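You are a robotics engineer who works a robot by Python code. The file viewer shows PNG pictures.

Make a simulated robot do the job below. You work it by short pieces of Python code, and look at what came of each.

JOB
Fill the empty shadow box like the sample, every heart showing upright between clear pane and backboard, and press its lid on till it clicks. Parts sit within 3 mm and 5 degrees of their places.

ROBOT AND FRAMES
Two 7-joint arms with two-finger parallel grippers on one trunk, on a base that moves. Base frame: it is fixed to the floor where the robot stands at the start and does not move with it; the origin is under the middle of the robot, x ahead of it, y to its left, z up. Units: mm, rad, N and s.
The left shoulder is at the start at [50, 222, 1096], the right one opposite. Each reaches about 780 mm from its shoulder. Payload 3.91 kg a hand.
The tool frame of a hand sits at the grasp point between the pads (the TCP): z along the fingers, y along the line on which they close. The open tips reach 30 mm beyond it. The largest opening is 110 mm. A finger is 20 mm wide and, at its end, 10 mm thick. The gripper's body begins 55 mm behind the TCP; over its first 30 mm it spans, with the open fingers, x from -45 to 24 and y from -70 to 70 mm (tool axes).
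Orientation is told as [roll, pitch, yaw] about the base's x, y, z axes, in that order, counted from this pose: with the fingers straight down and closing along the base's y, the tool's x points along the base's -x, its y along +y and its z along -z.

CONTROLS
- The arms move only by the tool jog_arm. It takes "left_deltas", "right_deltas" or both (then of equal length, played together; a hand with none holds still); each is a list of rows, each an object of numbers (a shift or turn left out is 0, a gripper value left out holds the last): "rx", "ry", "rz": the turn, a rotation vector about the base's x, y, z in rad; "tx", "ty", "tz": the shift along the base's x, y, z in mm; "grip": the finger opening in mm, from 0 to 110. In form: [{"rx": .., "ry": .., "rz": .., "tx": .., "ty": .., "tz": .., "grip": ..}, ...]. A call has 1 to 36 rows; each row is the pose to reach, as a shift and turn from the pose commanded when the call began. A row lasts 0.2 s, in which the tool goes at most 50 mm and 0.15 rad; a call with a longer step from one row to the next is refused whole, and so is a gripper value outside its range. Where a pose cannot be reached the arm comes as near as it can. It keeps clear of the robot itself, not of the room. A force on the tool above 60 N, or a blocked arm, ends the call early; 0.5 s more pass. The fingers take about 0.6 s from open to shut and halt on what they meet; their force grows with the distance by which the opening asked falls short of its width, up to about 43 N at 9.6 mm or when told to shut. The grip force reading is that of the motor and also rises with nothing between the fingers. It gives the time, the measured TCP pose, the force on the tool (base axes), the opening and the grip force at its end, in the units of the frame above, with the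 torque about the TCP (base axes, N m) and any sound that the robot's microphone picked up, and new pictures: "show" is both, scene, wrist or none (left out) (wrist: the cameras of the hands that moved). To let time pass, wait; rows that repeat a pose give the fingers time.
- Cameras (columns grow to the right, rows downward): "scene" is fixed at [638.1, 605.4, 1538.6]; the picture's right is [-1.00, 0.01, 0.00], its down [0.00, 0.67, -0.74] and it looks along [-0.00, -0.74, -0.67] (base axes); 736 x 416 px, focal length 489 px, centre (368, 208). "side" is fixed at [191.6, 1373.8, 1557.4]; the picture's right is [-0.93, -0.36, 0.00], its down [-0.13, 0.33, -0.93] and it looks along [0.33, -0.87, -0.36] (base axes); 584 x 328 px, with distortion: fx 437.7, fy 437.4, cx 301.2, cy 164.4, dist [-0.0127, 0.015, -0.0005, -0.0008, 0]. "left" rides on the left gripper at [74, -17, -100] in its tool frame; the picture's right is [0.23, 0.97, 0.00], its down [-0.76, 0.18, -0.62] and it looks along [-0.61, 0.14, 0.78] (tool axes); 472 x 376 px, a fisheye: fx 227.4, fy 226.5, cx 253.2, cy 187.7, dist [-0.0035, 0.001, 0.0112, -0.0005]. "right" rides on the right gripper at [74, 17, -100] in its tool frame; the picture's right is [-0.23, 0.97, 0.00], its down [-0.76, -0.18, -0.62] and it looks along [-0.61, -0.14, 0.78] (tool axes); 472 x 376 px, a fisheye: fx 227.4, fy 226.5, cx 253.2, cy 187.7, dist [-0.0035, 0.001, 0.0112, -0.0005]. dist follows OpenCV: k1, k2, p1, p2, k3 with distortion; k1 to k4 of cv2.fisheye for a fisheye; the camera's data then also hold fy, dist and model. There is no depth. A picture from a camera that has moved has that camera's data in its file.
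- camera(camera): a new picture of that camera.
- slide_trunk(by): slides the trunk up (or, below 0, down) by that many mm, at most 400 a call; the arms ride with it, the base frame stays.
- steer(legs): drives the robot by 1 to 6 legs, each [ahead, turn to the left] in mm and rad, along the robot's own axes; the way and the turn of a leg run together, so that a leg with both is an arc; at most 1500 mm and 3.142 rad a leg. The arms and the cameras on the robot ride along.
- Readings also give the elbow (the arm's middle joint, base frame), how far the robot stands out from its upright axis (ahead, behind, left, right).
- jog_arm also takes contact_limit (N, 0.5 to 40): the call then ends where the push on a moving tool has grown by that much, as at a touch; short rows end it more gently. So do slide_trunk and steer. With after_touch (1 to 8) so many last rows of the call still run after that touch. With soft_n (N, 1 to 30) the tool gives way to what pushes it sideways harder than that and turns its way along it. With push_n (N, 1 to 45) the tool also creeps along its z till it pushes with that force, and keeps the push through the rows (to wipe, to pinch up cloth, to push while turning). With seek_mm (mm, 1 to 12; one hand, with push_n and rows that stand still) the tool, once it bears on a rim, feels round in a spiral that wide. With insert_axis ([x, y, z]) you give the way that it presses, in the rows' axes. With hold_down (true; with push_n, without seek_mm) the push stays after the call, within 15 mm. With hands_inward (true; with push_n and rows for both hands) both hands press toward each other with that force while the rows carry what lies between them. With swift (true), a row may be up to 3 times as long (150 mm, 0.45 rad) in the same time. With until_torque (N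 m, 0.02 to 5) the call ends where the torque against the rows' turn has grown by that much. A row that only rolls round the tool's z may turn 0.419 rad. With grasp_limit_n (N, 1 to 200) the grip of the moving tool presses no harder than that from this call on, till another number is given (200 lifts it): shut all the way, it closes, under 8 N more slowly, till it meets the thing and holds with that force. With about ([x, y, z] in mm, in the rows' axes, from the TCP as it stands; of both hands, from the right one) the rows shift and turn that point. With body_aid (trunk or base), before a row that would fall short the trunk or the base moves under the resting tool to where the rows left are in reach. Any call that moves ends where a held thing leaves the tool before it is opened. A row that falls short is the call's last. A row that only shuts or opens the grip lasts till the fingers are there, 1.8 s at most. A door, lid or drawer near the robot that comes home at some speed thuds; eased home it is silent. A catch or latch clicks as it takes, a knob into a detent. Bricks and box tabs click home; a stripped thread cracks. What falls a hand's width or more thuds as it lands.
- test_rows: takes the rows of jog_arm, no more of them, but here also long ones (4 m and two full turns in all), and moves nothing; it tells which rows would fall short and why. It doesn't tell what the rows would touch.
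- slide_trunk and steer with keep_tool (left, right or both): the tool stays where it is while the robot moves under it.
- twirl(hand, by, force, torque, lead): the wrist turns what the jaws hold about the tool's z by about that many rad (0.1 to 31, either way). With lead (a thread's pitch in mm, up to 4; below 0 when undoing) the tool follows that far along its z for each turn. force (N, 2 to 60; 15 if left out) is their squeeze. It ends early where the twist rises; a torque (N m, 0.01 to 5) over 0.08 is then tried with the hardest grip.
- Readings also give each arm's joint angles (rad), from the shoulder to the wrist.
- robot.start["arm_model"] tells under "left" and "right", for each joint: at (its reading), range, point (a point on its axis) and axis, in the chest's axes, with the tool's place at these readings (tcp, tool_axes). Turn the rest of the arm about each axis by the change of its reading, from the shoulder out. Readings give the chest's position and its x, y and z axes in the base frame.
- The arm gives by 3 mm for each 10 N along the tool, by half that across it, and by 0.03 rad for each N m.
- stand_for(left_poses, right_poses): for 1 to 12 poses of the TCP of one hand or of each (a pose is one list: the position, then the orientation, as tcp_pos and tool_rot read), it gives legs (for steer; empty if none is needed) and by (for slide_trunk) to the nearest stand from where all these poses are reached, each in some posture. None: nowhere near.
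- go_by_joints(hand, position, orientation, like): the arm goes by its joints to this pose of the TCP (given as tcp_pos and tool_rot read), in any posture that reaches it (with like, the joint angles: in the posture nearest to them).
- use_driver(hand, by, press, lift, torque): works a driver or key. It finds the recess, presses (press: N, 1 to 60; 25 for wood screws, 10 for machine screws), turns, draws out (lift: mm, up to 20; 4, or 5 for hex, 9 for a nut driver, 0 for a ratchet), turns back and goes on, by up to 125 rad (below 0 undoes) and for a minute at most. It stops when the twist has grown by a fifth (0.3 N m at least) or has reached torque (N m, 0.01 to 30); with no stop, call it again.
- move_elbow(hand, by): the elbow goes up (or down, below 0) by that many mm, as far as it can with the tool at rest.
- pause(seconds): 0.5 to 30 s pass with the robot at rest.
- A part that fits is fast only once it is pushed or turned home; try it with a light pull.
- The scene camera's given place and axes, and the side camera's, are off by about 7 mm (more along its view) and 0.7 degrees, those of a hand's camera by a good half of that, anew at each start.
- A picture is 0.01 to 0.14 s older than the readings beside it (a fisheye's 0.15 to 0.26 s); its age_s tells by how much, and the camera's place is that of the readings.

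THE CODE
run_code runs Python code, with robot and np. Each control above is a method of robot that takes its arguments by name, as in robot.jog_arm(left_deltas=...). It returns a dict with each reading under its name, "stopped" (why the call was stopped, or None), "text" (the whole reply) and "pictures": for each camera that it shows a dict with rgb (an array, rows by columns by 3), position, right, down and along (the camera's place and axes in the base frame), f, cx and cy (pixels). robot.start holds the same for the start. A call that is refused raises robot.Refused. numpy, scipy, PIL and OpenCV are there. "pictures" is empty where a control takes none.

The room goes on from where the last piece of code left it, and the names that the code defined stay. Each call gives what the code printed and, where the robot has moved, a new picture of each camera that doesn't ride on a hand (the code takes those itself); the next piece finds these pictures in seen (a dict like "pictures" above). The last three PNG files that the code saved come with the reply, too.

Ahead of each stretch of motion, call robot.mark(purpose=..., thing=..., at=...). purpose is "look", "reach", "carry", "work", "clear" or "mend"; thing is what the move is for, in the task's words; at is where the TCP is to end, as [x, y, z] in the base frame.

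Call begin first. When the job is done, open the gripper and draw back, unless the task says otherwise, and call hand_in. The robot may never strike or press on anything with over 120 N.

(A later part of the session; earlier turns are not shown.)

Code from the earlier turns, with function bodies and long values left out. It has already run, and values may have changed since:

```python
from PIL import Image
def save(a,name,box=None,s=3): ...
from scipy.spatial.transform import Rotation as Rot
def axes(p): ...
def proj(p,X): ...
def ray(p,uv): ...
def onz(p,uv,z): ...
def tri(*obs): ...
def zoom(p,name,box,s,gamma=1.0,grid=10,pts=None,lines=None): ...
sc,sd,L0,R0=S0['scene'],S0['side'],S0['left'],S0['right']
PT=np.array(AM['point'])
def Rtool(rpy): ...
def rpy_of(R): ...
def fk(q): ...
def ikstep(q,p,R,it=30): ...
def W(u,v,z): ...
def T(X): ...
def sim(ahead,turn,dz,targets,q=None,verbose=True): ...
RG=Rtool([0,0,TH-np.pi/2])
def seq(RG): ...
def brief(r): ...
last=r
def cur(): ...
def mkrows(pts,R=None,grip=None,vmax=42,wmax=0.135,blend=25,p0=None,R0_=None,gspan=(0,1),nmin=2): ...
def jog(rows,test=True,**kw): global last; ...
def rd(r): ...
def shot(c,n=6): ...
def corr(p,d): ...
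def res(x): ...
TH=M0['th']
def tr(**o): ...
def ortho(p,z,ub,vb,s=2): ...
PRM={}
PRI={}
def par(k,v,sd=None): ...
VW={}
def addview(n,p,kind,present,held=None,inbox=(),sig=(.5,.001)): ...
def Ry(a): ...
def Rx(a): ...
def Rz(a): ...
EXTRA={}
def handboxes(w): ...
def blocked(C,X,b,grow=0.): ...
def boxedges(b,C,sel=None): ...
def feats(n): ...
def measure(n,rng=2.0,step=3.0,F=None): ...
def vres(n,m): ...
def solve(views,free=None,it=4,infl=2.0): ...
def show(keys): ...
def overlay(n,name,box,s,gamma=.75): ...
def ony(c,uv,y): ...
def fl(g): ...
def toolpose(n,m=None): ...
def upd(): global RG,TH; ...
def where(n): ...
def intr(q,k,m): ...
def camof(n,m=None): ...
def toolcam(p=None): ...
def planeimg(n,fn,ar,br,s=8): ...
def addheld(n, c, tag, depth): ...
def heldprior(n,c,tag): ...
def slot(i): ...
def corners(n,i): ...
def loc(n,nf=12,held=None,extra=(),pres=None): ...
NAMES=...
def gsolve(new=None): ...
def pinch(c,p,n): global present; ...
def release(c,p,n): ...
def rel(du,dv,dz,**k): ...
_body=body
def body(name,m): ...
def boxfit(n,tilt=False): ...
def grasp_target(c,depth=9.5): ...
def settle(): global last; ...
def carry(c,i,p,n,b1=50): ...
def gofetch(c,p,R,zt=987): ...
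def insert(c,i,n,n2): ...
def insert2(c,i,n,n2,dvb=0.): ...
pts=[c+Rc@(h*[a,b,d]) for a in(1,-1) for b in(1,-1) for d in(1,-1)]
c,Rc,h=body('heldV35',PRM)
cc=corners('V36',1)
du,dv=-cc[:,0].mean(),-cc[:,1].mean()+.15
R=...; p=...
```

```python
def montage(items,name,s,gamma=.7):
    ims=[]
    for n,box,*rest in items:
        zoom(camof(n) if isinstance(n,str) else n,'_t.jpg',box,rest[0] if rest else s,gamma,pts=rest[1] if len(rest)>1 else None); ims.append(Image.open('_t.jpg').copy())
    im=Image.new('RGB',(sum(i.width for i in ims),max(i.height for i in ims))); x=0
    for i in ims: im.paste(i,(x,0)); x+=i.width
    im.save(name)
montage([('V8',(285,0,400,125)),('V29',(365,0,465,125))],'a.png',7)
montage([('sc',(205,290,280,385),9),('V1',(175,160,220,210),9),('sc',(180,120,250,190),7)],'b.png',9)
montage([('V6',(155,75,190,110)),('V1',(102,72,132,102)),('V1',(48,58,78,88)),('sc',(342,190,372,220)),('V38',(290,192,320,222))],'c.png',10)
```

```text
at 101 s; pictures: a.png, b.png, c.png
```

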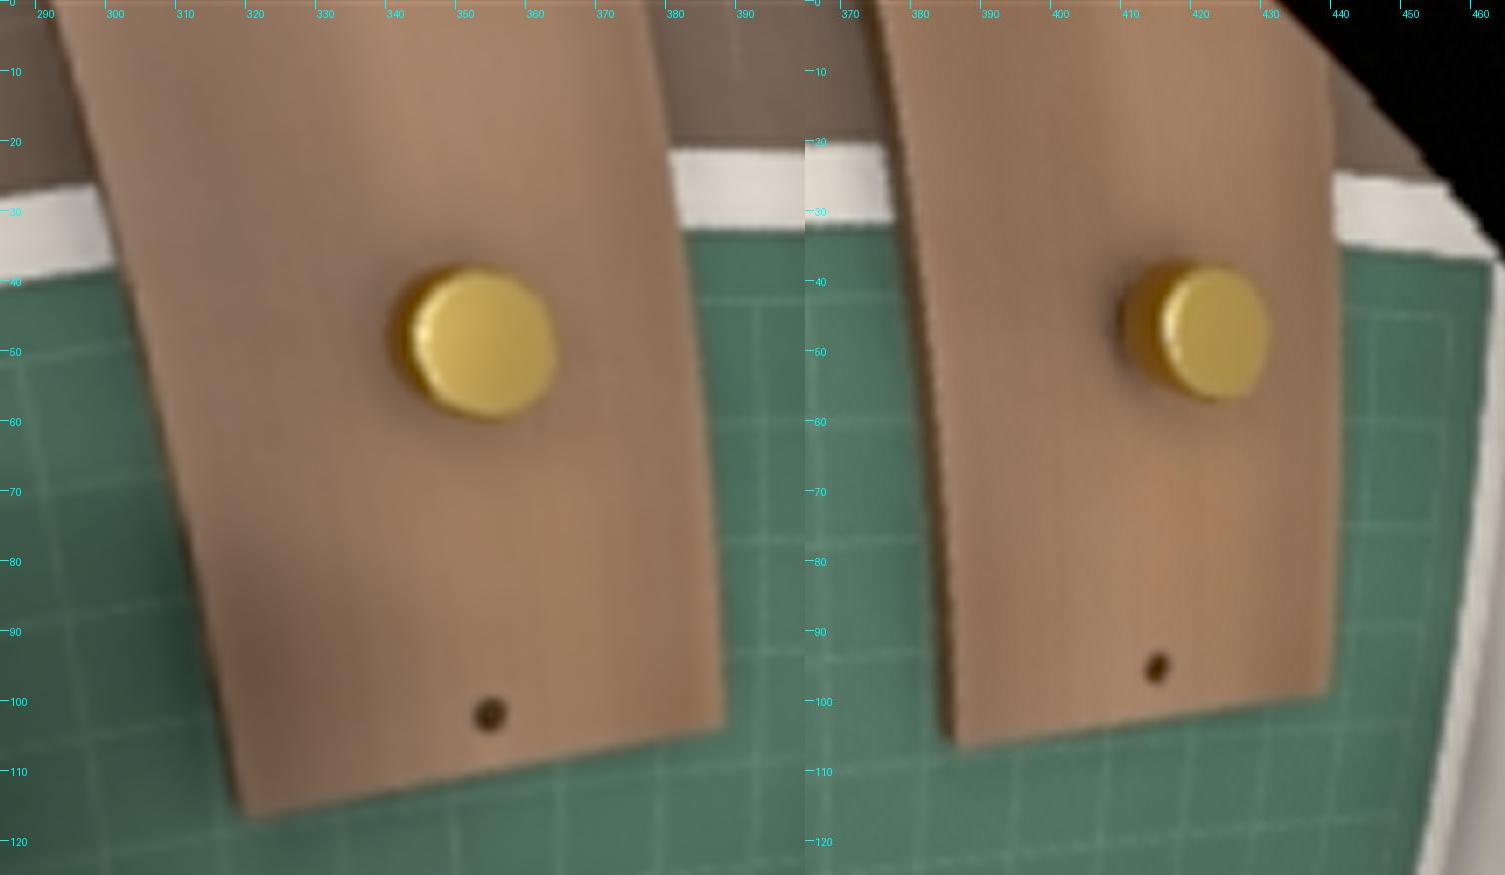

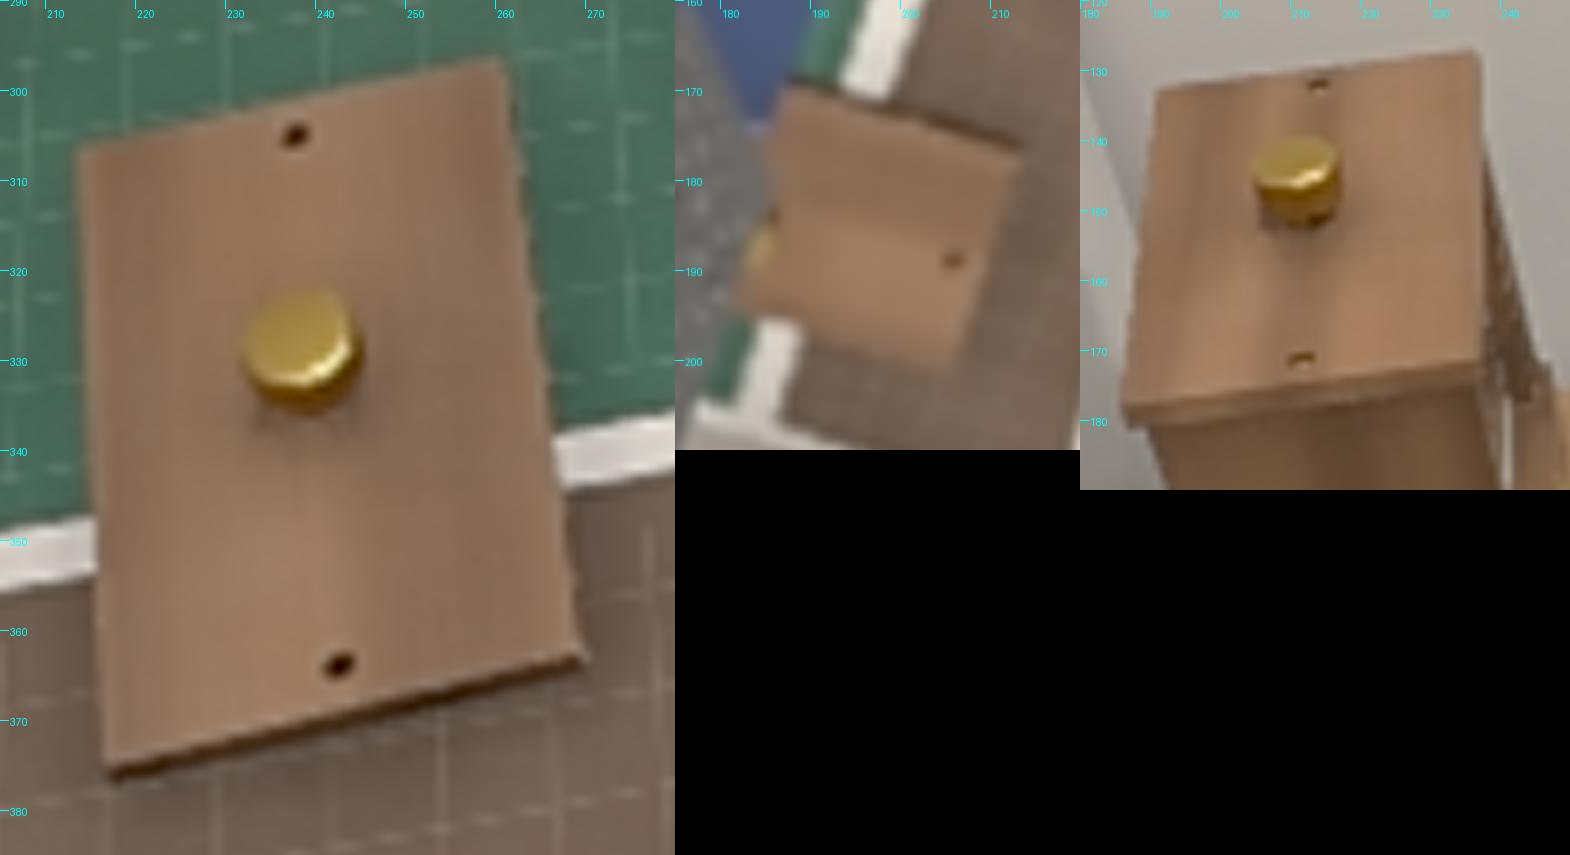

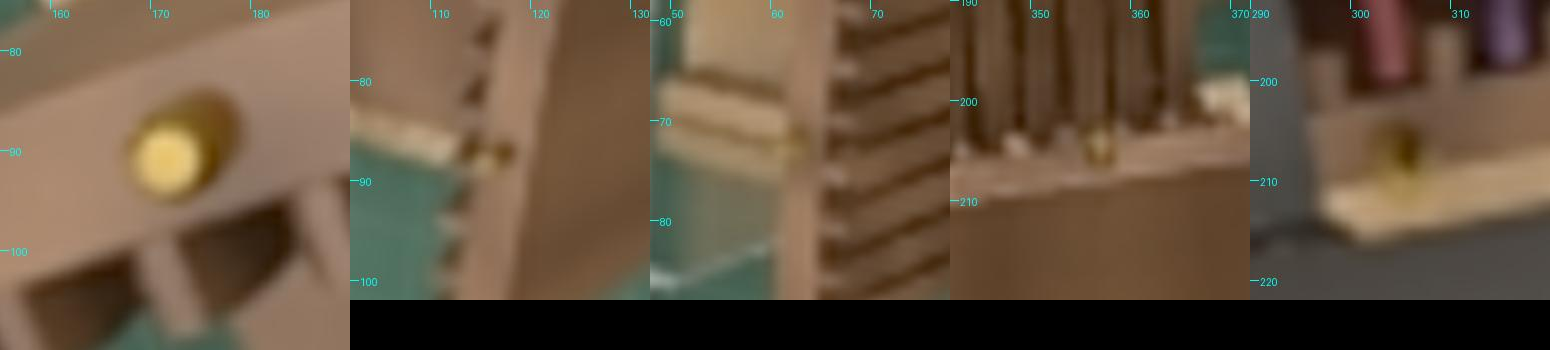

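```python
def tr(**o):
    X,e=tri(*[(camof(n),np.array(uv,float)) for n,uv in o.items()]); return T(X).round(1),[x.tolist() for x in e]
print('hole-',tr(V8=(355,102),V29=(415.3,95.3),sc=(237.8,305),V2=(440.2,77.2)))
print('hole+',tr(sc=(242.7,363.9),V1=(205.9,188.9)))
print('knob top',tr(V8=(354.3,49),V29=(423.6,47.5),sc=(238.2,327.6),V2=(448,38.7)))
print('corner --',tr(V8=(319,117.5),V29=(386.3,107),sc=(261,296)))
print('corner +-',tr(V8=(388.6,104),V29=(440,99),sc=(213.3,306.3)))
print('pin top near',tr(V6=(171.7,91),V38=(283,57.5),V17=(212.4,72.5),V22=(229.3,67),V1=(113.3,87.5)))
print('pin base near',T(onz(camof('V6'),(175,87.8),PRM['bz'])), 'far',T(onz(camof('V38'),(304.6,206.3),PRM['bz'])))
show(['bu_','bv_','bz','by'])
par('Lu',880.3,5); par('Lv',-41,5); par('Ly',.055,.05); par('Lt',6,2); par('Lhu',44,3); par('Lhv',69,3)
EXTRA['lidT']=lambda m:(Rz(m['th'])@np.array([m['Lu'],m['Lv'],m['zt']+m['Lt']/2]),Rz(m['th']+m['Ly']),np.array([m['Lhu'],m['Lhv'],m['Lt']/2]))
LV=['sc','V1','V2','V7','V8','V28','V29']
_b2=_body
def body(name,m):
    if name=='sign': return Rz(m['th'])@np.array([655,260,m['zt']+135]),Rz(m['th']),np.array([75,235,135.])
    return _b2(name,m)
for n in LV:
    VW[n]['nolid']=True; VW[n]['occ']=VW[n].get('occ',[])+['lidT']
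    VW[n]['more']=VW[n].get('more',[])+[lambda n_,C:[('lidT',A,B_,'e',.3) for A,B_ in boxedges(body('lidT',PRM),C,lambda ax,A,sil:ax!=2 and A[2]>0)]]
LK=['Lu','Lv','Ly','Lt','Lhu','Lhv']
for rng in(3,2,1.3):
    for n in LV: measure(n,rng)
    solve(LV,free=LK,it=2,infl=1.5)
for n in LV: measure(n,1.3)
show(LK)
cam=camof('V8'); print('knob dia',np.linalg.norm(onz(cam,(354.3,38.4),826)-onz(cam,(354.6,59.7),826)),'hole dia',np.linalg.norm(onz(cam,(355,99.5),807.5)-onz(cam,(355,104.6),807.5)))
cam=camof('V38'); print('pin dia',np.linalg.norm(onz(cam,(283,53),928)-onz(cam,(283,62),928)))
# reach after driving ahead
ch=np.array(last['chest position']); Rb=np.array(last['chest axes']).T
RL=Rtool([0,0,TH+PRM['Ly']-np.pi/2])
for d in(100,120):
    c=ch+Rb[:,0]*d; q=np.array(last['right_joint angles']); print('d',d,'shoulder',T(c+Rb@PT[1]).round())
    for name,pp,Rr in [('via',W(790,-85,960),RL),('lid^',W(880,-41,900),RL),('lid',W(880,-41,840),RL),('up',W(790,-85,990),RL),('box',W(641,-255,965),RG)]:
        pl=Rb.T@(pp-c); Rl=Rb.T@Rr; pc=fk(q)[0]; em=0
        for s_ in np.linspace(0,1,15)[1:]: q,e=ikstep(q,pc+(pl-pc)*s_,Rl); em=max(em,e)
        print('  ',name,q.round(2),round(em,4),T(c+Rb@fk(q)[2][3]).round())
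print(robot.stand_for(right_poses=[W(880,-41,840).tolist()+[0,0,float(TH+PRM['Ly']-np.pi/2)],W(641,-255,965).tolist()+[0,0,float(TH-np.pi/2)]]))
```

```text
hole- (array([ 883.5, -101.7,  809.7]), [[-0.0, 0.2], [-0.0, 0.2], [0.0, 0.1], [0.1, -0.1]])
hole+ (array([876.1,  19.3, 808.6]), [[0.1, 0.1], [-0.1, 0.0]])
knob top (array([879.9, -41. , 826.4]), [[-0.1, 0.1], [0.0, -0.1], [-0.0, -0.0], [-0.0, 0.0]])
corner -- (array([ 840.8, -113.6,  809.6]), [[0.3, -0.1], [-0.0, 0.1], [0.2, 0.0]])
corner +- (array([ 927.5, -108.5,  809.6]), [[0.0, -0.0], [0.0, 0.0], [0.0, 0.0]])
pin top near (array([ 641.2, -194.6,  932.5]), [[-1.3, 1.6], [0.9, 1.2], [-0.8, 1.2], [-0.2, 1.3], [1.4, 1.0]])
pin base near [ 641.22033876 -194.04845794  924.00705268] far [ 641.4280444  -316.65576224  924.00705268]
bu_=641.22(0.08)  bv_=-255.17(0.52)  bz=924.01(0.24)  by=0.0001(0.0005)
{'sc': (1348, 0.15), 'V1': (1276, 0.16), 'V2': (1136, 0.13), 'V7': (1190, 0.1), 'V8': (1238, 0.11), 'V28': (1195, 0.1), 'V29': (1229, 0.09)}
{'sc': (1334, 0.14), 'V1': (1270, 0.16), 'V2': (1133, 0.13), 'V7': (1169, 0.1), 'V8': (1227, 0.11), 'V28': (1183, 0.1), 'V29': (1220, 0.09)}
{'sc': (1328, 0.14), 'V1': (1267, 0.16), 'V2': (1128, 0.13), 'V7': (1167, 0.1), 'V8': (1226, 0.11), 'V28': (1182, 0.1), 'V29': (1219, 0.09)}
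Lu=880.05(0.09)  Lv=-41.22(0.12)  Ly=0.0639(0.0010)  Lt=7.49(0.16)  Lhu=43.07(0.04)  Lhv=70.03(0.10)
knob dia 21.007931003460524 hole dia 6.0499639192568715
pin dia 5.477971002746844
d 100 shoulder [ 331.  -67. 1097.]
   via [ 0.84  1.27 -0.44  1.46 -1.84  1.96 -0.96] 0.0 [ 569. -239. 1046.]
   lid^ [ 1.15  0.91 -0.63  0.85 -2.17  1.81 -1.23] 0.0 [ 613. -136. 1032.]
   lid [ 1.03  0.88 -0.63  0.81 -2.16  1.68 -1.25] 0.0001 [ 608. -135. 1010.]
   up [ 1.12  1.32 -0.72  1.44 -1.75  1.97 -0.94] 0.0 [ 572. -241. 1073.]
   box [ 1.04  2.23 -1.17  1.93 -1.29  1.44 -1.17] 0.0 [ 370. -348. 1188.]
d 120 shoulder [ 346.  -55. 1097.]
   via [ 0.74  1.37 -0.41  1.54 -1.74  1.9  -0.92] 0.0 [ 570. -249. 1060.]
   lid^ [ 1.05  0.99 -0.6   1.   -2.11  1.83 -1.18] 0.0 [ 620. -149. 1025.]
   lid [ 0.94  0.96 -0.6   0.96 -2.1   1.7  -1.19] 0.0001 [ 614. -149. 1004.]
   up [ 0.93  1.37 -0.53  1.52 -1.73  1.98 -0.92] 0.0 [ 576. -244. 1069.]
   box [ 0.96  2.32 -1.18  1.95 -1.22  1.35 -1.24] 0.0 [ 368. -329. 1212.]
{'stopped': None, 'text': 'legs: [[0.0, -0.464], [167.7, 0.0], [0.0, 0.464]]\nby: 0.0', 'legs': [[0.0, -0.464], [167.7, 0.0], [0.0, 0.464]], 'by': 0.0, 'pictures': {}}
at 101 s; pictures: scene, side
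```

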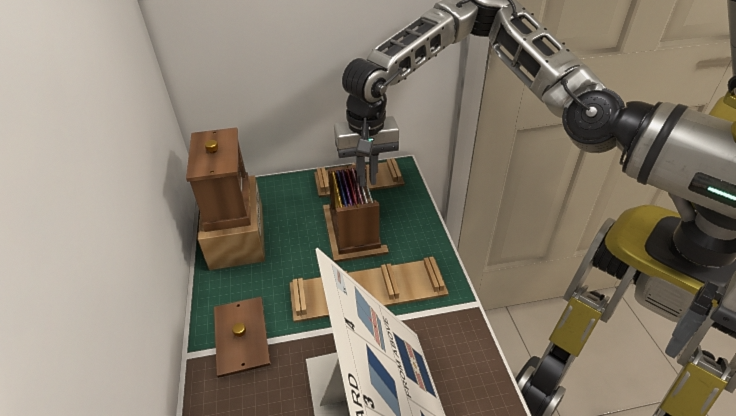

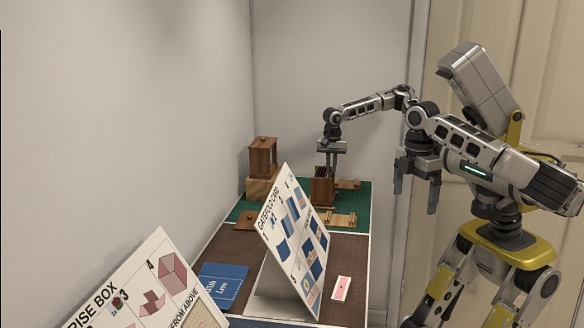

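```python
robot.mark(purpose='clear',thing='clear pane',at=(p+[0,0,50]).tolist())
last=robot.slide_trunk(by=50); brief(last)
assert last['stopped'] is None
robot.mark(purpose='reach',thing='lid',at=(p+[0,0,50]+Rb[:,0]*135).tolist())
last=robot.steer(legs=[[135,0]]); brief(last); print(last['chest position'],last['robot x, y, heading'])
present=[]
p,R=loc('V39')
overlay('V39','a.png',(0,0,472,300),3)
rows=mkrows([W(785,-85,1000),W(880,-41,940)],RL,grip=40,p0=p,vmax=32,blend=40)
print(robot.test_rows(right_deltas=rows+[dict(rows[-1],tz=rows[-1]['tz']-100)])['text'])
```

```text
{'stopped': None, 'time_s': 102.3, 'tcp_pos': [646.7, -132.0, 1004.9], 'tool_rot': [0.004, 0.0, -1.374], 'ft_force': [-0.1, 0.2, -0.2], 'wrist_torque': [-0.01, 0.01, 0.0], 'finger_gap': 10.2, 'gripper_force': 0.0, 'joint angles': [0.74, 2.049, -0.908, 1.857, -1.265, 1.374, -1.019]}
 uvz [ 609.4 -253.5 1004.9] elbow [ 358. -385. 1245.] {}
{'stopped': None, 'time_s': 103.5, 'tcp_pos': [741.7, -25.7, 1004.9], 'tool_rot': [-0.001, -0.004, -1.371], 'ft_force': [0.3, 0.7, 0.5], 'wrist_torque': [-0.04, 0.04, -0.05], 'finger_gap': 10.2, 'gripper_force': 0.0, 'joint angles': [0.738, 2.047, -0.906, 1.855, -1.265, 1.375, -1.018]}
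 uvz [ 723.  -167.4 1004.9] elbow [ 469. -301. 1244.] {}
[165.1, 138.5, 1146.0] [164.2, 137.0, 0.849]
{'V39': (424, 1.04)}
{'V39': (332, 0.86)}
{'V39': (283, 0.65)}
V39 tcp uvz [ 723.3  -167.8  1004.64] rot err(u,v,z) [0.0016 0.0061 0.0065] | read [ 723.  -167.4 1004.9] [np.float64(1.43), np.float64(1.04), np.float64(-0.01), np.float64(0.0021), np.float64(-0.0018), np.float64(-0.0026)]
every row is in reach
at 103 s; pictures: scene, side, a.png
```

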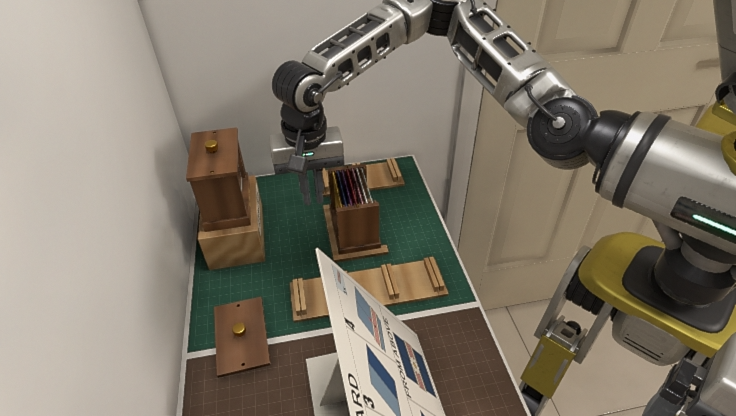

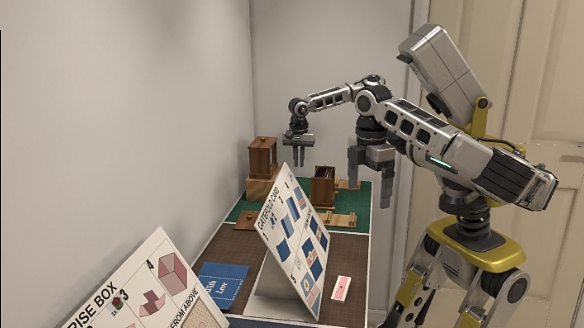

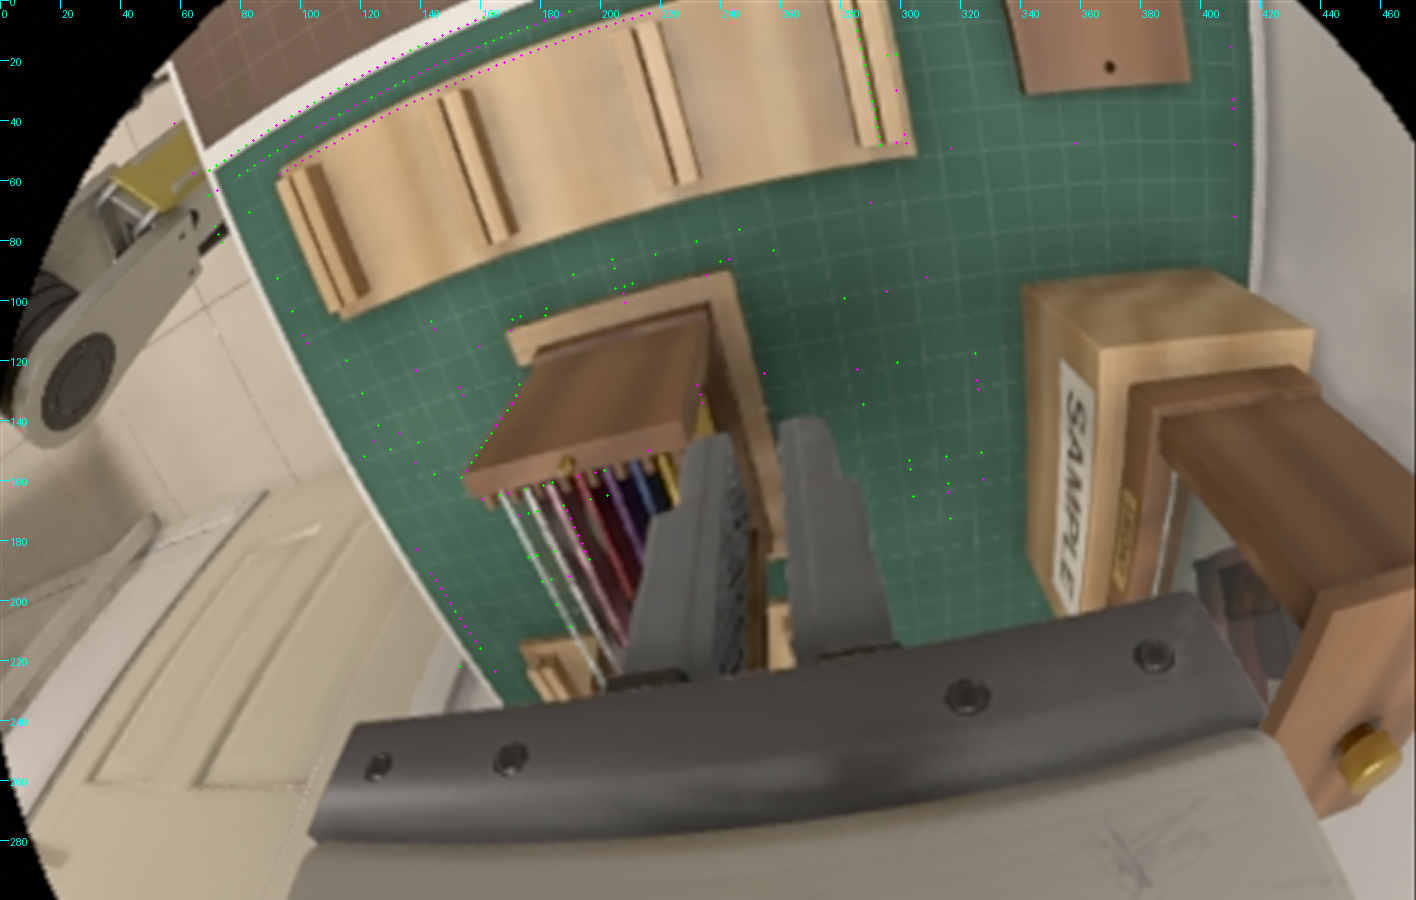

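```python
VW.pop('V39'); settle()
p,R=loc('V40')
overlay('V40','a.png',(0,0,472,300),3)
ch=np.array(last['chest position']); Rb=np.array(last['chest axes']).T; q=np.array(last['right_joint angles'])
for name,pp,Rr in [('via',W(785,-85,1000),RL),('lid^',W(880,-41,920),RL),('lid',W(880,-41,842),RL),('up',W(790,-85,990),RL),('box',W(641,-255,975),RG)]:
    pl=Rb.T@(pp-ch); Rl=Rb.T@Rr; pc=fk(q)[0]; em=0
    for s_ in np.linspace(0,1,15)[1:]: q,e=ikstep(q,pc+(pl-pc)*s_,Rl); em=max(em,e)
    print('  ',name,q.round(2),round(em,4),T(ch+Rb@fk(q)[2][3]).round())
```

```text
mean force [-0.33, 0.11, 0.46] {}
{'V40': (1289, 0.13)}
{'V40': (1286, 0.12)}
{'V40': (1263, 0.12)}
V40 tcp uvz [ 719.5  -170.34 1006.69] rot err(u,v,z) [ 0.0014 -0.0027  0.0048] | read [ 719.4 -168.9 1004.5] [np.float64(-0.22), np.float64(3.17), np.float64(-0.09), np.float64(0.0004), np.float64(0.0015), np.float64(0.0009)]
   via [ 0.66  1.54 -0.49  1.64 -1.58  1.74 -0.89] 0.0 [ 562. -262. 1142.]
   lid^ [ 0.93  1.06 -0.61  1.1  -2.01  1.75 -1.13] 0.0 [ 622. -162. 1066.]
   lid [ 0.8   1.01 -0.63  1.01 -2.02  1.57 -1.16] 0.0 [ 615. -156. 1040.]
   up [ 0.6   1.52 -0.45  1.62 -1.61  1.73 -0.9 ] 0.0 [ 564. -260. 1136.]
   box [ 0.8   2.37 -1.3   1.99 -1.17  1.1  -1.31] 0.0001 [ 385. -303. 1289.]
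at 104 s; pictures: scene, side, a.png
```

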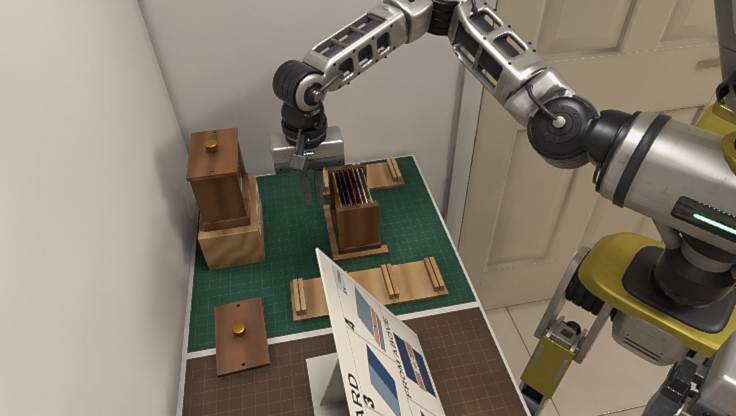

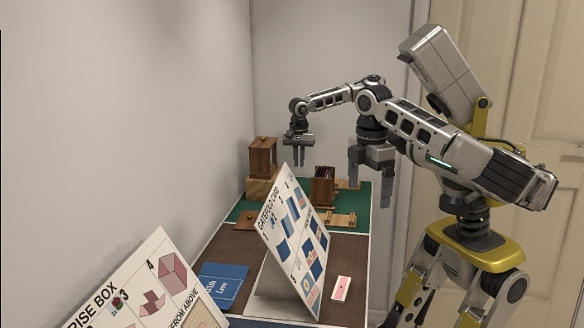

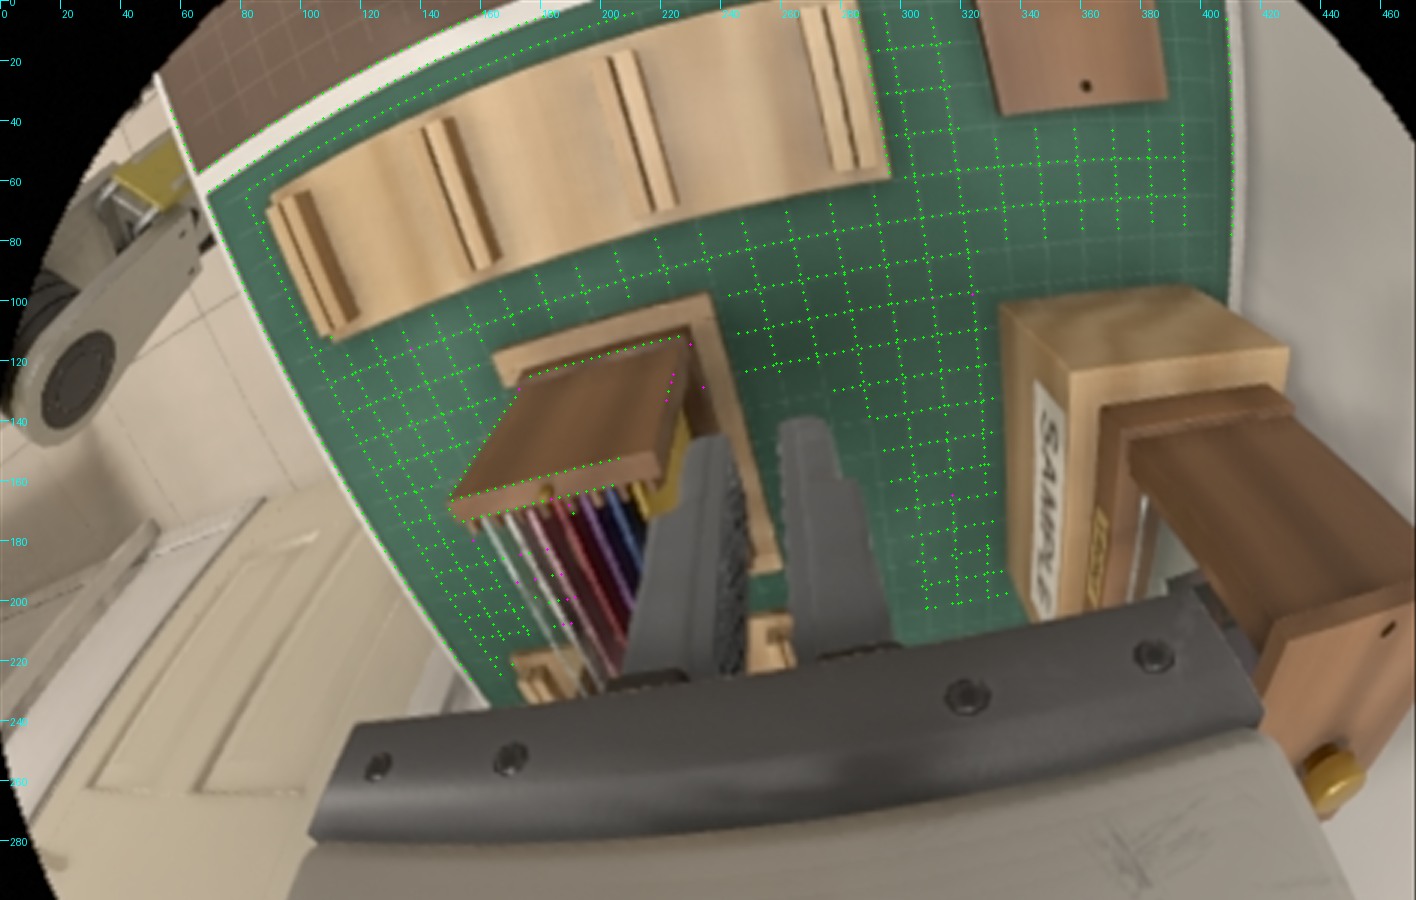

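```python
tgt=W(879.6,-41.2,882)
robot.mark(purpose='reach',thing='lid',at=W(879.6,-41.2,842).tolist())
Rm=Rot.from_rotvec(.5*Rot.from_matrix(R@RG.T).as_rotvec()).as_matrix()@RG
jog(mkrows([W(785,-85,1000),W(879.6,-41.2,935),tgt],RL,R0_=Rm,grip=40,p0=p,vmax=30,blend=40)); settle()
def lidview(n,nf=12):
    V=shot('right',nf); addview(n,V,'he',[],sig=(1.5,.0025))
    VW[n]['nolid']=True; VW[n]['occ']=['lidT']
    VW[n]['more']=[lambda n_,C:[('lidT',A,B_,'e',.3) for A,B_ in boxedges(body('lidT',PRM),C,lambda ax,A,sil:ax!=2 and A[2]>0)]]
    for rng in(3,2,1.3):
        measure(n,rng); solve([n],free=[k for k in PRM if k.startswith(n+'_')],it=2,infl=1.5)
    return where(n)
p,R=lidview('V41')
overlay('V41','a.png',(0,0,472,300),3)
```

```text
{'stopped': None, 'time_s': 106.6, 'tcp_pos': [871.6, 130.2, 879.8], 'tool_rot': [0.005, -0.004, -1.311], 'ft_force': [0.1, 0.3, -1.6], 'wrist_torque': [-0.04, 0.03, 0.01], 'finger_gap': 39.3, 'gripper_force': 0.1, 'joint angles': [0.846, 1.037, -0.606, 1.073, -2.03, 1.665, -1.14]}
 uvz [880.4 -39.3 879.8] elbow [ 619. -159. 1053.] {"right joints allow a turn about the tool's z of": [4.363, -1.92]}
mean force [0.44, 0.08, 0.21] {}
{'V41': (507, 0.11)}
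{'V41': (503, 0.12)}
{'V41': (497, 0.12)}
V41 tcp uvz [880.89 -40.3  880.65] rot err(u,v,z) [-0.0035 -0.0028  0.0671] | read [879.4 -38.5 879.9] [np.float64(1.15), np.float64(1.74), np.float64(1.25), np.float64(0.0016), np.float64(0.0015), np.float64(0.0001)]
at 107 s; pictures: scene, side, a.png
```

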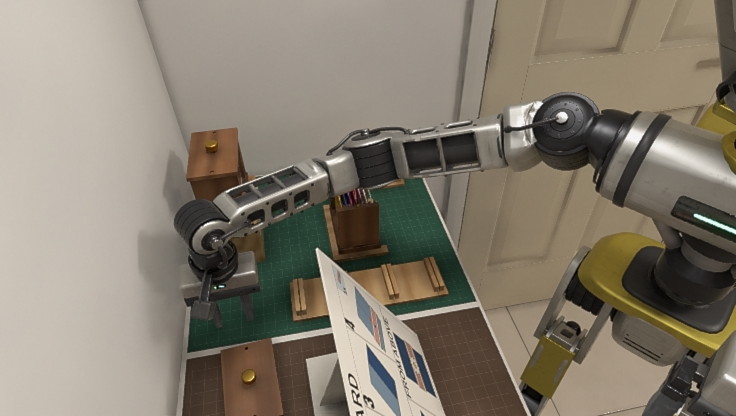

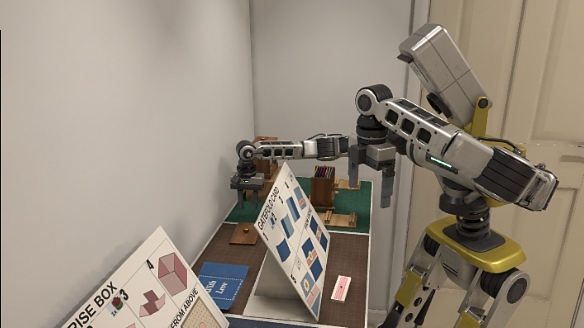

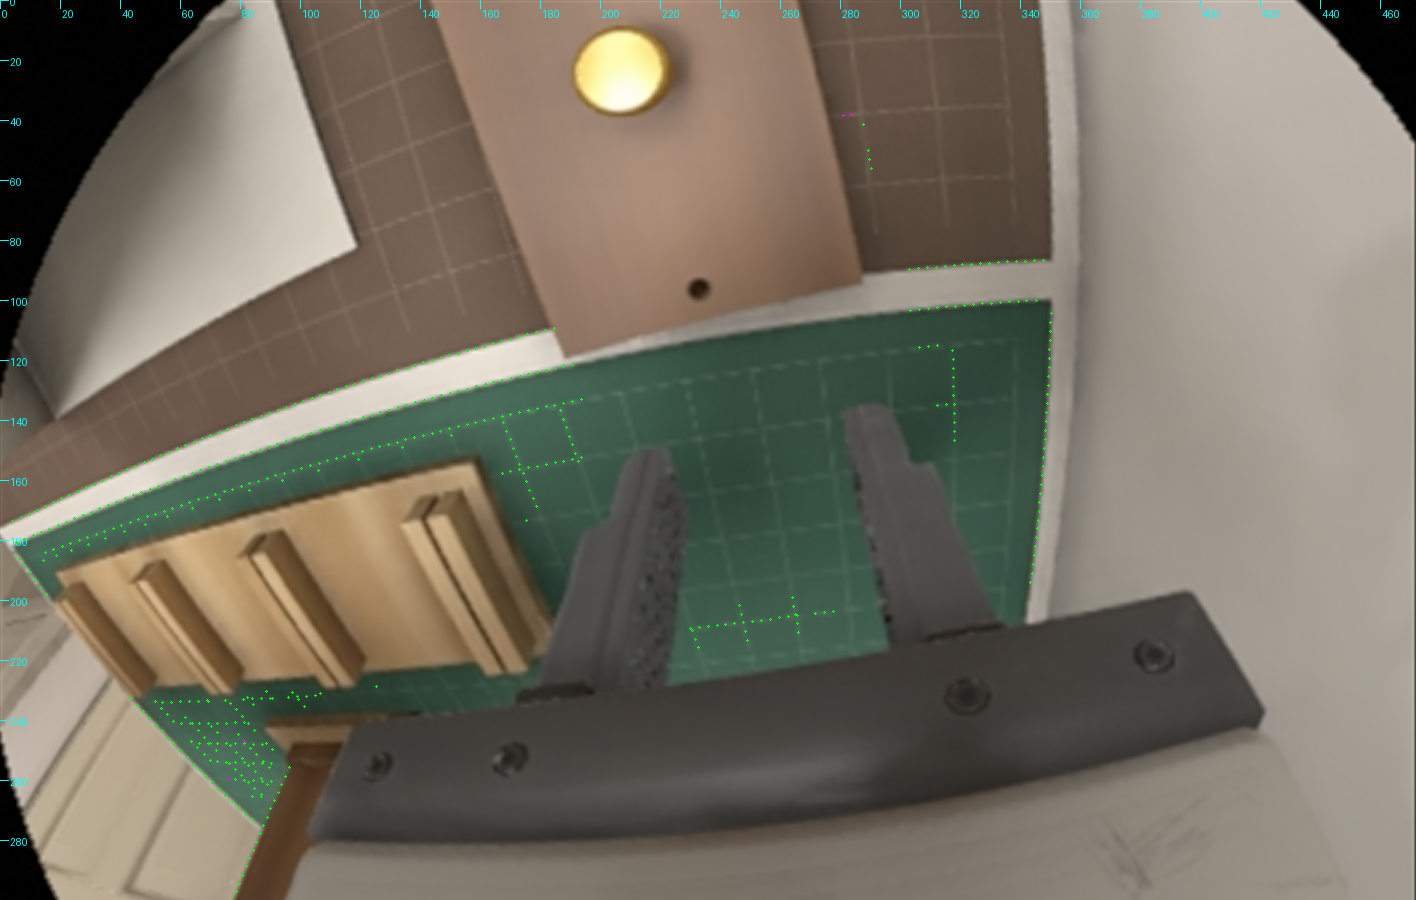

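```python
print(last['text'][-300:])
SCa=shot('scene',4); addview('scB',SCa,'sc',[])
cam=camof('V41'); cs=camof('scB')
k1=T(onz(cam,(207,24),826.4)); k2=T(onz(cs,(248.5,376),826.4)); h1=T(onz(cam,(233.2,96.5),809.3)); print(k1,k2,h1)
PRM['Lu'],PRM['Lv']=k1[0],k1[1]; PRM['Ly']=np.arctan2(-(k1-h1)[0],(k1-h1)[1]); 
for k in('Lu','Lv','Ly'): PRI[k]=(PRM[k],PRI[k][1])
VW['V41']['nolid']=True
for rng in(3,2,1.3):
    measure('V41',rng); solve(['V41'],free=['Lu','Lv','Ly']+[k for k in PRM if k.startswith('V41_')],it=2,infl=1.5)
show(LK); p,R=where('V41')
overlay('V41','a.png',(0,0,472,300),3)
c,Rc,h=body('lidT',PRM)
zoom(cs,'b.png',(170,110,490,416),4,.75,grid=20,pts=[c+Rc@(h*[a,b,1]) for a in(1,-1) for b in(1,-1)])
dif=np.abs(SCa['rgbf']-sc['rgbf']).max(2); Image.fromarray(np.clip(dif*4,0,255).astype(np.uint8)).resize((1472,832)).save('c.png')
print('sign base corner',T(onz(cam,(119,82),802)),T(onz(cam,(19,139.5),802)))
```

```text
.03, 1.665, -1.138]
right_elbow: [637.7, -37.6, 1053.3]
trunk travel left (down, up): [-388.0, 95.0]
robot x, y, heading: [164.1, 136.9, 0.849]
stands out: [543.0, 293.0, 387.0, 587.0]
chest position: [163.1, 137.9, 1145.5]
chest axes: [[0.6602, 0.7511, 0.0], [-0.7511, 0.6602, 0.0], [0.0, 0.0, 1.0]]
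[865.48006644  50.73714291 826.4       ] [864.16820954  53.25003911 826.4       ] [870.49078622  -9.74152225 809.3       ]
{'V41': (782, 0.13)}
{'V41': (780, 0.13)}
{'V41': (777, 0.13)}
Lu=865.19(0.09)  Lv=51.17(0.09)  Ly=0.0840(0.0016)  Lt=7.49(0.16)  Lhu=43.07(0.04)  Lhv=70.03(0.10)
V41 tcp uvz [880.95 -40.4  880.88] rot err(u,v,z) [-0.0012 -0.0025  0.0669] | read [879.4 -38.5 879.9] [np.float64(1.32), np.float64(2.25), np.float64(1.13), np.float64(0.0038), np.float64(0.0008), np.float64(-0.0002)]
sign base corner [772.39333088  28.37598922 802.        ] [580.19255416  21.46071039 802.        ]
at 107 s; pictures: a.png, b.png, c.png
```

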